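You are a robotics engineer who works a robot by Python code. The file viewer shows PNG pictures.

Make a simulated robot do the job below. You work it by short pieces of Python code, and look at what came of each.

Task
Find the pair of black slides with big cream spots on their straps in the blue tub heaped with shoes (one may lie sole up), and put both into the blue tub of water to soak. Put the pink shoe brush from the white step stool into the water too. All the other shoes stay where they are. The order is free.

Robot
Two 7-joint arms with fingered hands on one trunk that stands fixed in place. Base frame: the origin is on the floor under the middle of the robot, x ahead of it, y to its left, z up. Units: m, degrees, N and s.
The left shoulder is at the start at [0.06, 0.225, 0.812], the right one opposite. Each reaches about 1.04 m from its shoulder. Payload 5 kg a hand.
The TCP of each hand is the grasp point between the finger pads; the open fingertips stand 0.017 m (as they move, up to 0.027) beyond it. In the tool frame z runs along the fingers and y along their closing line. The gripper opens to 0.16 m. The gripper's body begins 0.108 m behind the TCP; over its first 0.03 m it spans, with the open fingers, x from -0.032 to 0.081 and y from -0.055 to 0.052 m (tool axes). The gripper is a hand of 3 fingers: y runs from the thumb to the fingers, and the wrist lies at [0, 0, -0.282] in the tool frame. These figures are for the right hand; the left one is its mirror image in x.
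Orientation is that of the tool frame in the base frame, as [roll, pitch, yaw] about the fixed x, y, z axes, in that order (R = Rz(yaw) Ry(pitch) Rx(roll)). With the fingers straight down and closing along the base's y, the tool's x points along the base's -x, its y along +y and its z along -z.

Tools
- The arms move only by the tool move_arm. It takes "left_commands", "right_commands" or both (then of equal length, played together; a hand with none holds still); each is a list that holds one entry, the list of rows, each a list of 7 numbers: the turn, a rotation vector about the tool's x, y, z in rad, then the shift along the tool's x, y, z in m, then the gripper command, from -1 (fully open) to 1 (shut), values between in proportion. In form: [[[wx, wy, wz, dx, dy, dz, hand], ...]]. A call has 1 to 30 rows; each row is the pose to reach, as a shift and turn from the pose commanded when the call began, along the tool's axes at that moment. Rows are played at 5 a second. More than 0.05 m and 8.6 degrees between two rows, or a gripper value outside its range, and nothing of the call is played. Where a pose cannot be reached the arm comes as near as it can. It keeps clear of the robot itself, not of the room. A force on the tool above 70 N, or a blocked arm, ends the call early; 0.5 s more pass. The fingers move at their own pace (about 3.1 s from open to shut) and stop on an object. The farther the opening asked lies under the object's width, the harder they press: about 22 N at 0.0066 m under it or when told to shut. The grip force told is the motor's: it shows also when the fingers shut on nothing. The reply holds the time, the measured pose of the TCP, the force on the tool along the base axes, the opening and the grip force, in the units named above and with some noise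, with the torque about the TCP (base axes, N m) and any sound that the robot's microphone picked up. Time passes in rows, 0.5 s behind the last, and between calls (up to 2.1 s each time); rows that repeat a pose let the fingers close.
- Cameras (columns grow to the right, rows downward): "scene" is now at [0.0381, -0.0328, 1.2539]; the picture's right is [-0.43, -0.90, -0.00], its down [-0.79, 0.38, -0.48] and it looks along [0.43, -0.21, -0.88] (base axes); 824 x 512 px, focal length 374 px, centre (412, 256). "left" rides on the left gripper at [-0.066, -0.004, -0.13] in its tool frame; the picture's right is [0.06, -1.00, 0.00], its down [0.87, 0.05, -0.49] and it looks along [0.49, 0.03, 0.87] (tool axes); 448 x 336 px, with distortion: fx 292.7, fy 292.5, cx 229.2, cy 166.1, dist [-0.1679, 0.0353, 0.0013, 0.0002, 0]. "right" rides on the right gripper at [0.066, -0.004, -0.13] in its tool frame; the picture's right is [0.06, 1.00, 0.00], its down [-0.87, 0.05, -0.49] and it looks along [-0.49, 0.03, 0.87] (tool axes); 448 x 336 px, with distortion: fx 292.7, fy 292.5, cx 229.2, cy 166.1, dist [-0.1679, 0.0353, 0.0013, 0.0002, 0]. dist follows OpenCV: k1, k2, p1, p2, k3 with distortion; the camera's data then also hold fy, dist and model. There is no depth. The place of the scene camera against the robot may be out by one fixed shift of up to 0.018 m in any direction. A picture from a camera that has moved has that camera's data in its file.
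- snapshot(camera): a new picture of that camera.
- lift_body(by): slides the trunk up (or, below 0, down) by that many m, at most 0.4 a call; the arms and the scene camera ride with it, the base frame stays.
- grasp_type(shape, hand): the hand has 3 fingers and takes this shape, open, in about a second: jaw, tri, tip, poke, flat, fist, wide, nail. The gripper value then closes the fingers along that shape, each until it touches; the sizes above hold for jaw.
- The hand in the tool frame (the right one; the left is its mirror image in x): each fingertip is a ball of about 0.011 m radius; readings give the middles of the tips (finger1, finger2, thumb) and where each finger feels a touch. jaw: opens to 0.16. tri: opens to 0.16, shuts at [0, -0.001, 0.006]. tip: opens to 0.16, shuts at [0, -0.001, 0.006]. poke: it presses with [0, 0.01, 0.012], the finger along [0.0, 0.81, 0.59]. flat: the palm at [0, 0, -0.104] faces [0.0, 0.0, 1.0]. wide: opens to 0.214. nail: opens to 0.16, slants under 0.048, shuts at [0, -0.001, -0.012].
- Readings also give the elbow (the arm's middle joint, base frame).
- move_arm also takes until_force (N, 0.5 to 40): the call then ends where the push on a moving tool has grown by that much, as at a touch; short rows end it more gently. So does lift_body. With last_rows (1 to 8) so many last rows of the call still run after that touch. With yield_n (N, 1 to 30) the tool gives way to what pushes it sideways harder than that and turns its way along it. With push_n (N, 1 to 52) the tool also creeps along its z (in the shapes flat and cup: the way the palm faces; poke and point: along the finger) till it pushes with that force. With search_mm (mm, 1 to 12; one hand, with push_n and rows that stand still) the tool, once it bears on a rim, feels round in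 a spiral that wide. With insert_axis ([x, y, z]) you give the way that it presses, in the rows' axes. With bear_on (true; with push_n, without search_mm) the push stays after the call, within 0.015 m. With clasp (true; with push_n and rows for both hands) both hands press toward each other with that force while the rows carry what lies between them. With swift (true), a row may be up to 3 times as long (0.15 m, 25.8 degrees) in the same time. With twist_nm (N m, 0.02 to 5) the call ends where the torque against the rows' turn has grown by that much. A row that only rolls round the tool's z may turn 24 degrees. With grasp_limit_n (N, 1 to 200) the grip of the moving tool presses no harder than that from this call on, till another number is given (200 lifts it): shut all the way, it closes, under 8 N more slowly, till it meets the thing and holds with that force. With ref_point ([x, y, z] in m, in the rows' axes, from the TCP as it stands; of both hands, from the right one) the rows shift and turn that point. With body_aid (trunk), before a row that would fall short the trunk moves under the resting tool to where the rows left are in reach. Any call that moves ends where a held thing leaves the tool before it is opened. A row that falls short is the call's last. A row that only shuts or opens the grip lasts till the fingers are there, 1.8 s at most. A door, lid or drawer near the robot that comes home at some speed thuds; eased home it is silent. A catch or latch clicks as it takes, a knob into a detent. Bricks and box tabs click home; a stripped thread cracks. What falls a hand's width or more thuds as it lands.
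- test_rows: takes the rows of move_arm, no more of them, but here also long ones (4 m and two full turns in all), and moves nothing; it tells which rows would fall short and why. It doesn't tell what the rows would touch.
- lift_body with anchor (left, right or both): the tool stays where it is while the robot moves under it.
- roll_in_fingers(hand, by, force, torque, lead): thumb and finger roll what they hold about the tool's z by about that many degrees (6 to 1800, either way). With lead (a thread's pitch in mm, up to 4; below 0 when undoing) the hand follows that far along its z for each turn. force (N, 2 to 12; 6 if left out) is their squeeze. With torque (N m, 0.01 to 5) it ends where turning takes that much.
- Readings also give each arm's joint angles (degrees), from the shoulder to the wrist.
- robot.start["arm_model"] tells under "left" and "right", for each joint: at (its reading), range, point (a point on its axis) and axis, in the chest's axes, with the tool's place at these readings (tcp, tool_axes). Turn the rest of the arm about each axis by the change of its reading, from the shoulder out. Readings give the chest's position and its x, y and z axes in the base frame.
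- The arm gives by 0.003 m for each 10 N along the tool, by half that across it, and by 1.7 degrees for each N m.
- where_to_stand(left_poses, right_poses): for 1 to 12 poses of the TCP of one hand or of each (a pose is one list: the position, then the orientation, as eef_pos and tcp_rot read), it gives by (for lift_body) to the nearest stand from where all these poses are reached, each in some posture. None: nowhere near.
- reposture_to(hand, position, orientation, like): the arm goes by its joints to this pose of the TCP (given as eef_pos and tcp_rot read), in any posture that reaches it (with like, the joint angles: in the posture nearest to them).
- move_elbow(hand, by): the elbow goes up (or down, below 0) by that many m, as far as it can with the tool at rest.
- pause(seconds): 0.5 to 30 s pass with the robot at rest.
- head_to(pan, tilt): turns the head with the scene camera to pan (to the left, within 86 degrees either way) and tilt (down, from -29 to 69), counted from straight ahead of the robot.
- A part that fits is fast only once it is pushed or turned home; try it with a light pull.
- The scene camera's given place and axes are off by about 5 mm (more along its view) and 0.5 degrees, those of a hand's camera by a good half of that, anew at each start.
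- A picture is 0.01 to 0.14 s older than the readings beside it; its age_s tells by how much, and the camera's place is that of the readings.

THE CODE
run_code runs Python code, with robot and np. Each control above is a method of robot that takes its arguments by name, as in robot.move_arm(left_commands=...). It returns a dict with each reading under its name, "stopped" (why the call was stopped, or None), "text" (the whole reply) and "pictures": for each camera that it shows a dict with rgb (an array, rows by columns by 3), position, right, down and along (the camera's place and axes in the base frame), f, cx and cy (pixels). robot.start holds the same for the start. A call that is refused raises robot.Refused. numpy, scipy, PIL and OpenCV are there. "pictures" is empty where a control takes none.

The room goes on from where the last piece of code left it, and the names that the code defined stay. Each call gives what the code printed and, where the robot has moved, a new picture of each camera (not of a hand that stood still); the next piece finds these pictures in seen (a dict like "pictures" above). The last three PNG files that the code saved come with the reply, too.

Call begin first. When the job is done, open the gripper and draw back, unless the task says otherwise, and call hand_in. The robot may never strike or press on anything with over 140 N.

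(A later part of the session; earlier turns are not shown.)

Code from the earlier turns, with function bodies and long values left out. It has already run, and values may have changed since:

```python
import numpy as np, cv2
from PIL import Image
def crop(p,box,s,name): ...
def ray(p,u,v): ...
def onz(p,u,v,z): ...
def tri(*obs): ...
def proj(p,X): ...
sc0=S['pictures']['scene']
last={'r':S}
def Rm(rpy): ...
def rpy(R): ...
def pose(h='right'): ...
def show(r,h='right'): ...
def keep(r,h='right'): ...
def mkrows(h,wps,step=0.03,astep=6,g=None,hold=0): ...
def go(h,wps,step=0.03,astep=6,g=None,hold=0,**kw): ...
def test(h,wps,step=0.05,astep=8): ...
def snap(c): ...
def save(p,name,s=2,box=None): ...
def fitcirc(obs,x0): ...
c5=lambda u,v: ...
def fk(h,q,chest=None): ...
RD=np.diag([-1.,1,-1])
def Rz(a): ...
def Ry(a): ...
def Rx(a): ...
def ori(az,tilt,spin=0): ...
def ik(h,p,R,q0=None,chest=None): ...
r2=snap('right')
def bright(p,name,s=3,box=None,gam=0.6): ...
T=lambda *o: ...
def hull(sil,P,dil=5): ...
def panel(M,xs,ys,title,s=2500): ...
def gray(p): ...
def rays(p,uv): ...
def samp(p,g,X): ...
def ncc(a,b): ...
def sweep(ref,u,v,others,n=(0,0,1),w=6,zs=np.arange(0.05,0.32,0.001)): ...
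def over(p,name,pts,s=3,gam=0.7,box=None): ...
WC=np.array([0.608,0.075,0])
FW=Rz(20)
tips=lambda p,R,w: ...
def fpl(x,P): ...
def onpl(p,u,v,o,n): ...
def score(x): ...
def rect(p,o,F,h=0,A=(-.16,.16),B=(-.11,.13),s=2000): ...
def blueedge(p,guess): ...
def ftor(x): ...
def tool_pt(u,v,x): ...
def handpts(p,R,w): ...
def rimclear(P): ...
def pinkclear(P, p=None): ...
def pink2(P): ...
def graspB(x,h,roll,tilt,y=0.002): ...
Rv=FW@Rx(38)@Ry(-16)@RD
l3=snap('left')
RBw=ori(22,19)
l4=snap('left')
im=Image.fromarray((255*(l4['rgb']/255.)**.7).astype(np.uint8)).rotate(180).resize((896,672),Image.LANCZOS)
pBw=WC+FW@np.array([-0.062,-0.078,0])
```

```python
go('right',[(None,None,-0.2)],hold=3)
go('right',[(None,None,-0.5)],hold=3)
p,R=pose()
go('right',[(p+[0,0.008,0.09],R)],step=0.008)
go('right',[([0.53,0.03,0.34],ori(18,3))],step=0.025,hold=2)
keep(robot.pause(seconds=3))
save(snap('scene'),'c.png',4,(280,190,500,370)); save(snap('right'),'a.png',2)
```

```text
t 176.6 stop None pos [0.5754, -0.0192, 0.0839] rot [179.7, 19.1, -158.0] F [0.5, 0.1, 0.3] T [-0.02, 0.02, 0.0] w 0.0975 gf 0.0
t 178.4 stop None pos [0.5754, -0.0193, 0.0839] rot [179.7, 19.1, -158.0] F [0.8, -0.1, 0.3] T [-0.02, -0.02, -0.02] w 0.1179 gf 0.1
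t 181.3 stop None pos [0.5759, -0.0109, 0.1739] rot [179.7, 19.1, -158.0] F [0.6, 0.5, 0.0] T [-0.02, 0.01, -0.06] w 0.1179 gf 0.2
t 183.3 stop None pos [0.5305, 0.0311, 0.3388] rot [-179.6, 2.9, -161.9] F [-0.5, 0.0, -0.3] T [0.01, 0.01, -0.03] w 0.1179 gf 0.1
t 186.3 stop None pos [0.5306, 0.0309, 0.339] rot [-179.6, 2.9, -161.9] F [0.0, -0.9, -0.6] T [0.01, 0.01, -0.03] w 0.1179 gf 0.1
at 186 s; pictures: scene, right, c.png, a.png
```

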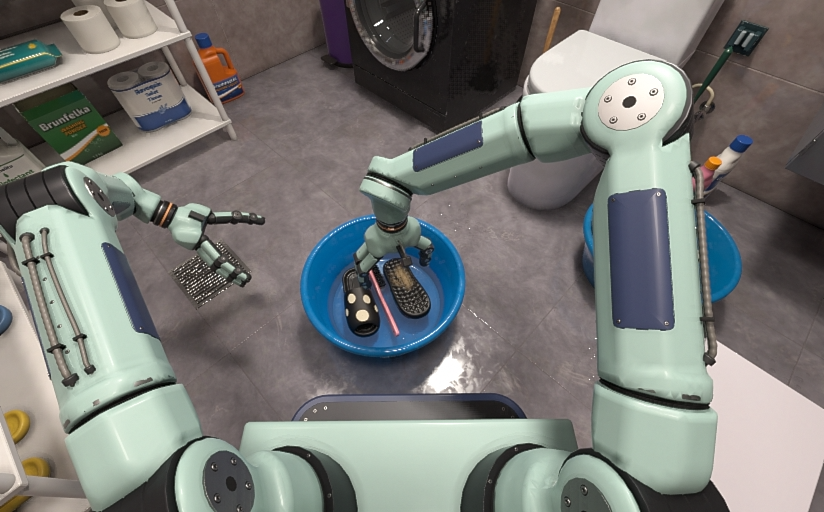

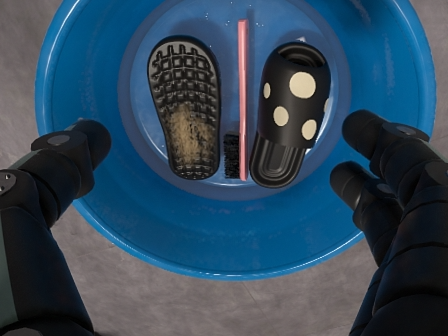

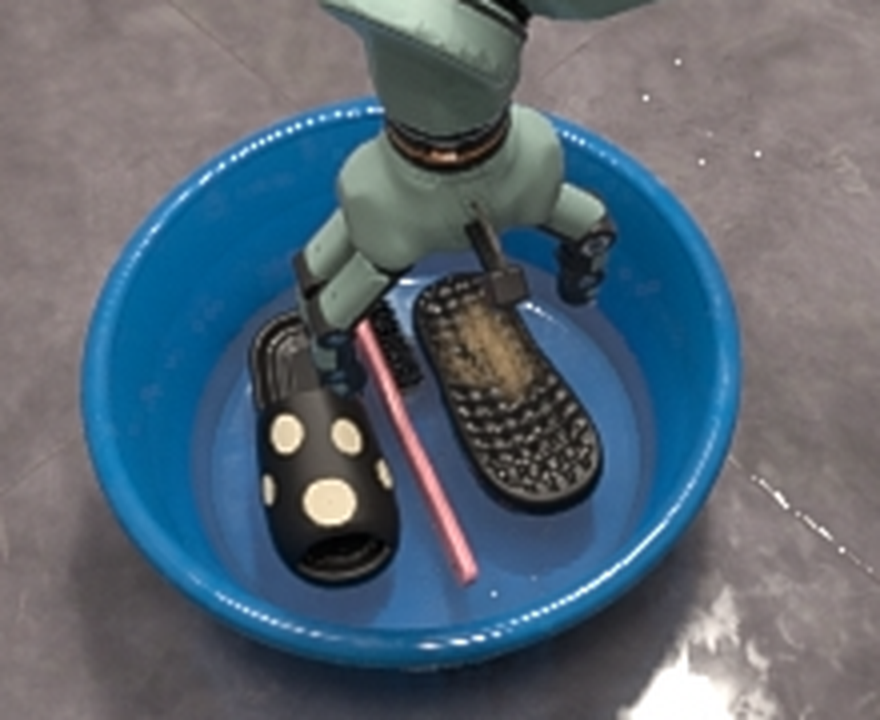

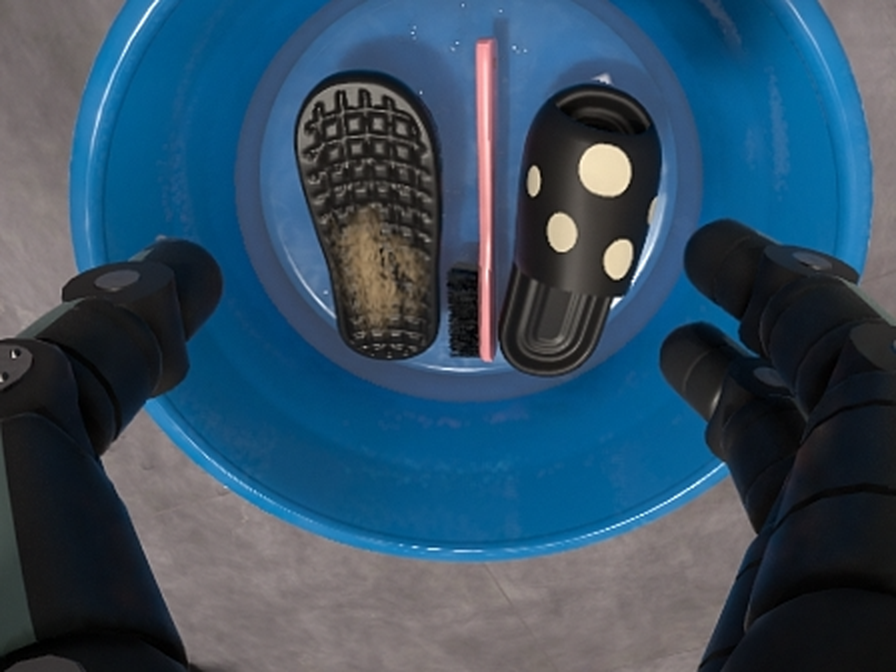

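```python
go('right',[([0.54,-0.25,0.46],ori(0,3)),([0.5,-0.64,0.52],ori(-30,0))],step=0.04,astep=7,g=-1.0,hold=1)
rE=snap('right')
go('left',[([0.60,0.42,0.42],ori(0,0))],step=0.03,astep=7)
go('right',[([0.35,-0.55,0.50],ori(-20,0))],step=0.03)
keep(robot.lift_body(by=0.195))
keep(robot.head_to(pan=-25.6,tilt=61.4))
keep(robot.pause(seconds=3))
sE=snap('scene')
f=lambda p,box,s: np.array(Image.fromarray((255*(p['rgb']/255.)**.7).astype(np.uint8)).crop(box).resize(((box[2]-box[0])*s,(box[3]-box[1])*s),Image.LANCZOS))
Image.fromarray(np.hstack([f(r2,(90,60,350,290),3),f(rE,(90,60,350,290),3)])).save('a.png')
Image.fromarray(np.vstack([f(sc0,(215,50,650,375),2),f(sE,(215,50,650,375),2)])).save('b.png')
```

```text
t 190.6 stop None pos [0.4982, -0.6411, 0.5202] rot [179.9, 0.1, 150.3] F [-0.6, 0.3, -0.1] T [0.01, -0.03, -0.02] w 0.1599 gf 0.0
t 194.1 stop None pos [0.6, 0.42, 0.4199] rot [179.9, 0.1, -179.9] F [-1.0, 0.3, -0.1] T [0.02, 0.01, 0.02] w 0.1599 gf 0.2
t 195.8 stop None pos [0.3509, -0.5484, 0.4988] rot [180.0, -0.2, 159.6] F [-0.8, -0.2, 0.5] T [-0.01, -0.02, -0.01] w 0.1599 gf 0.1
t 198.7 stop None pos [0.3502, -0.5487, 0.6937] rot [180.0, -0.3, 159.6] F [0.0, 0.4, -0.5] T [0.01, 0.02, 0.01] w 0.1599 gf 0.1
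t 200.0 stop None pos [0.3504, -0.5486, 0.694] rot [180.0, -0.3, 159.6] F [-0.4, 0.1, -0.6] T [-0.01, 0.03, -0.02] w 0.1599 gf 0.1
t 203.0 stop None pos [0.3504, -0.5486, 0.6941] rot [180.0, -0.3, 159.6] F [-0.1, 0.1, -0.2] T [0.02, -0.01, 0.02] w 0.1599 gf 0.0
at 203 s; pictures: scene, right, left, a.png, b.png
```

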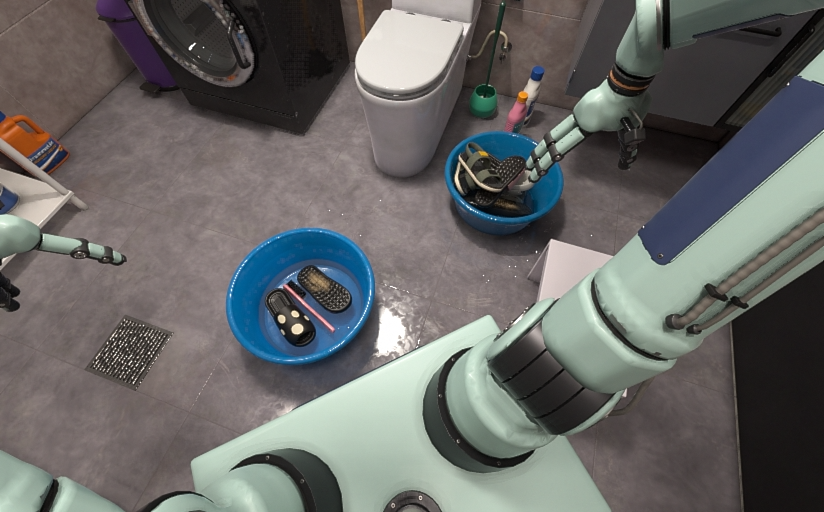

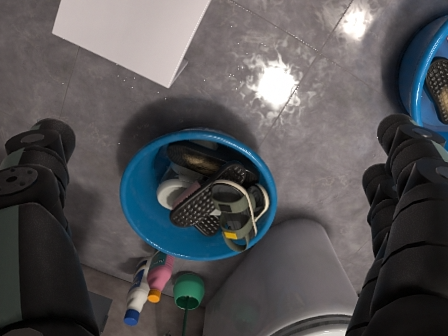

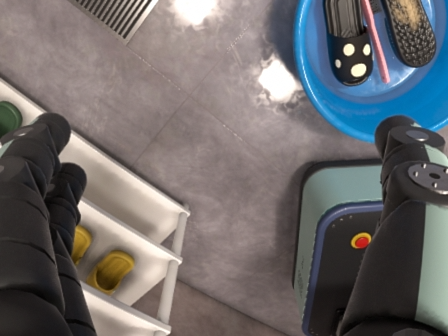

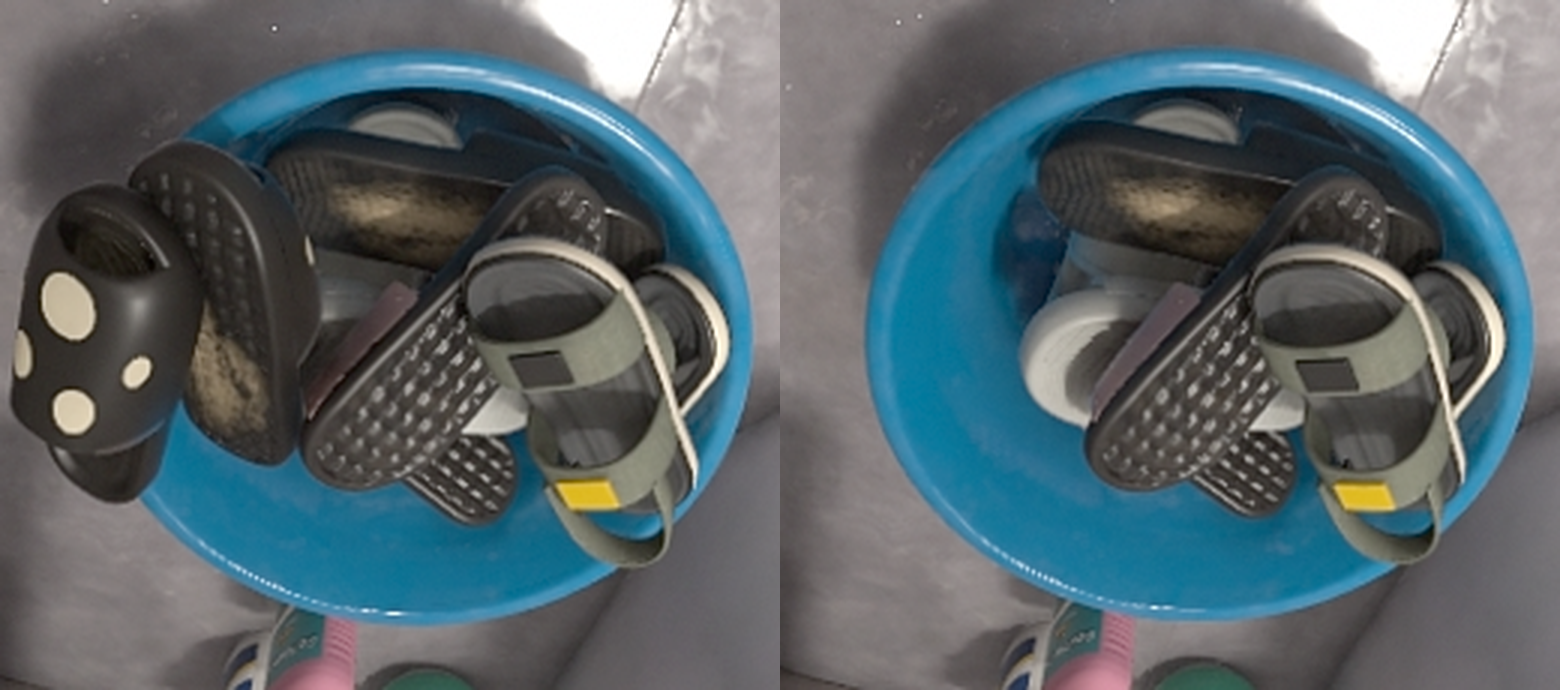

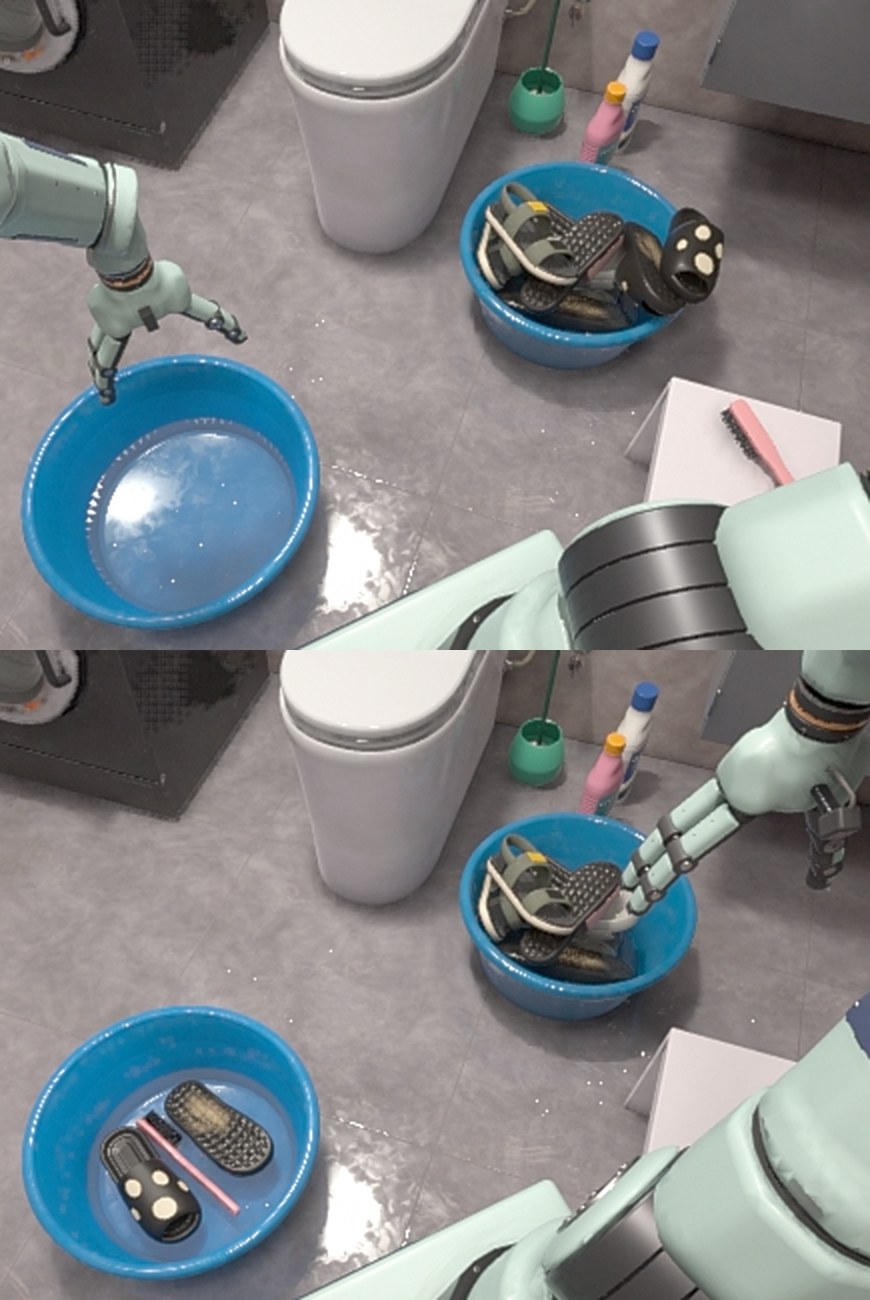

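Request:
hand_in()

```text
Handed in.
```

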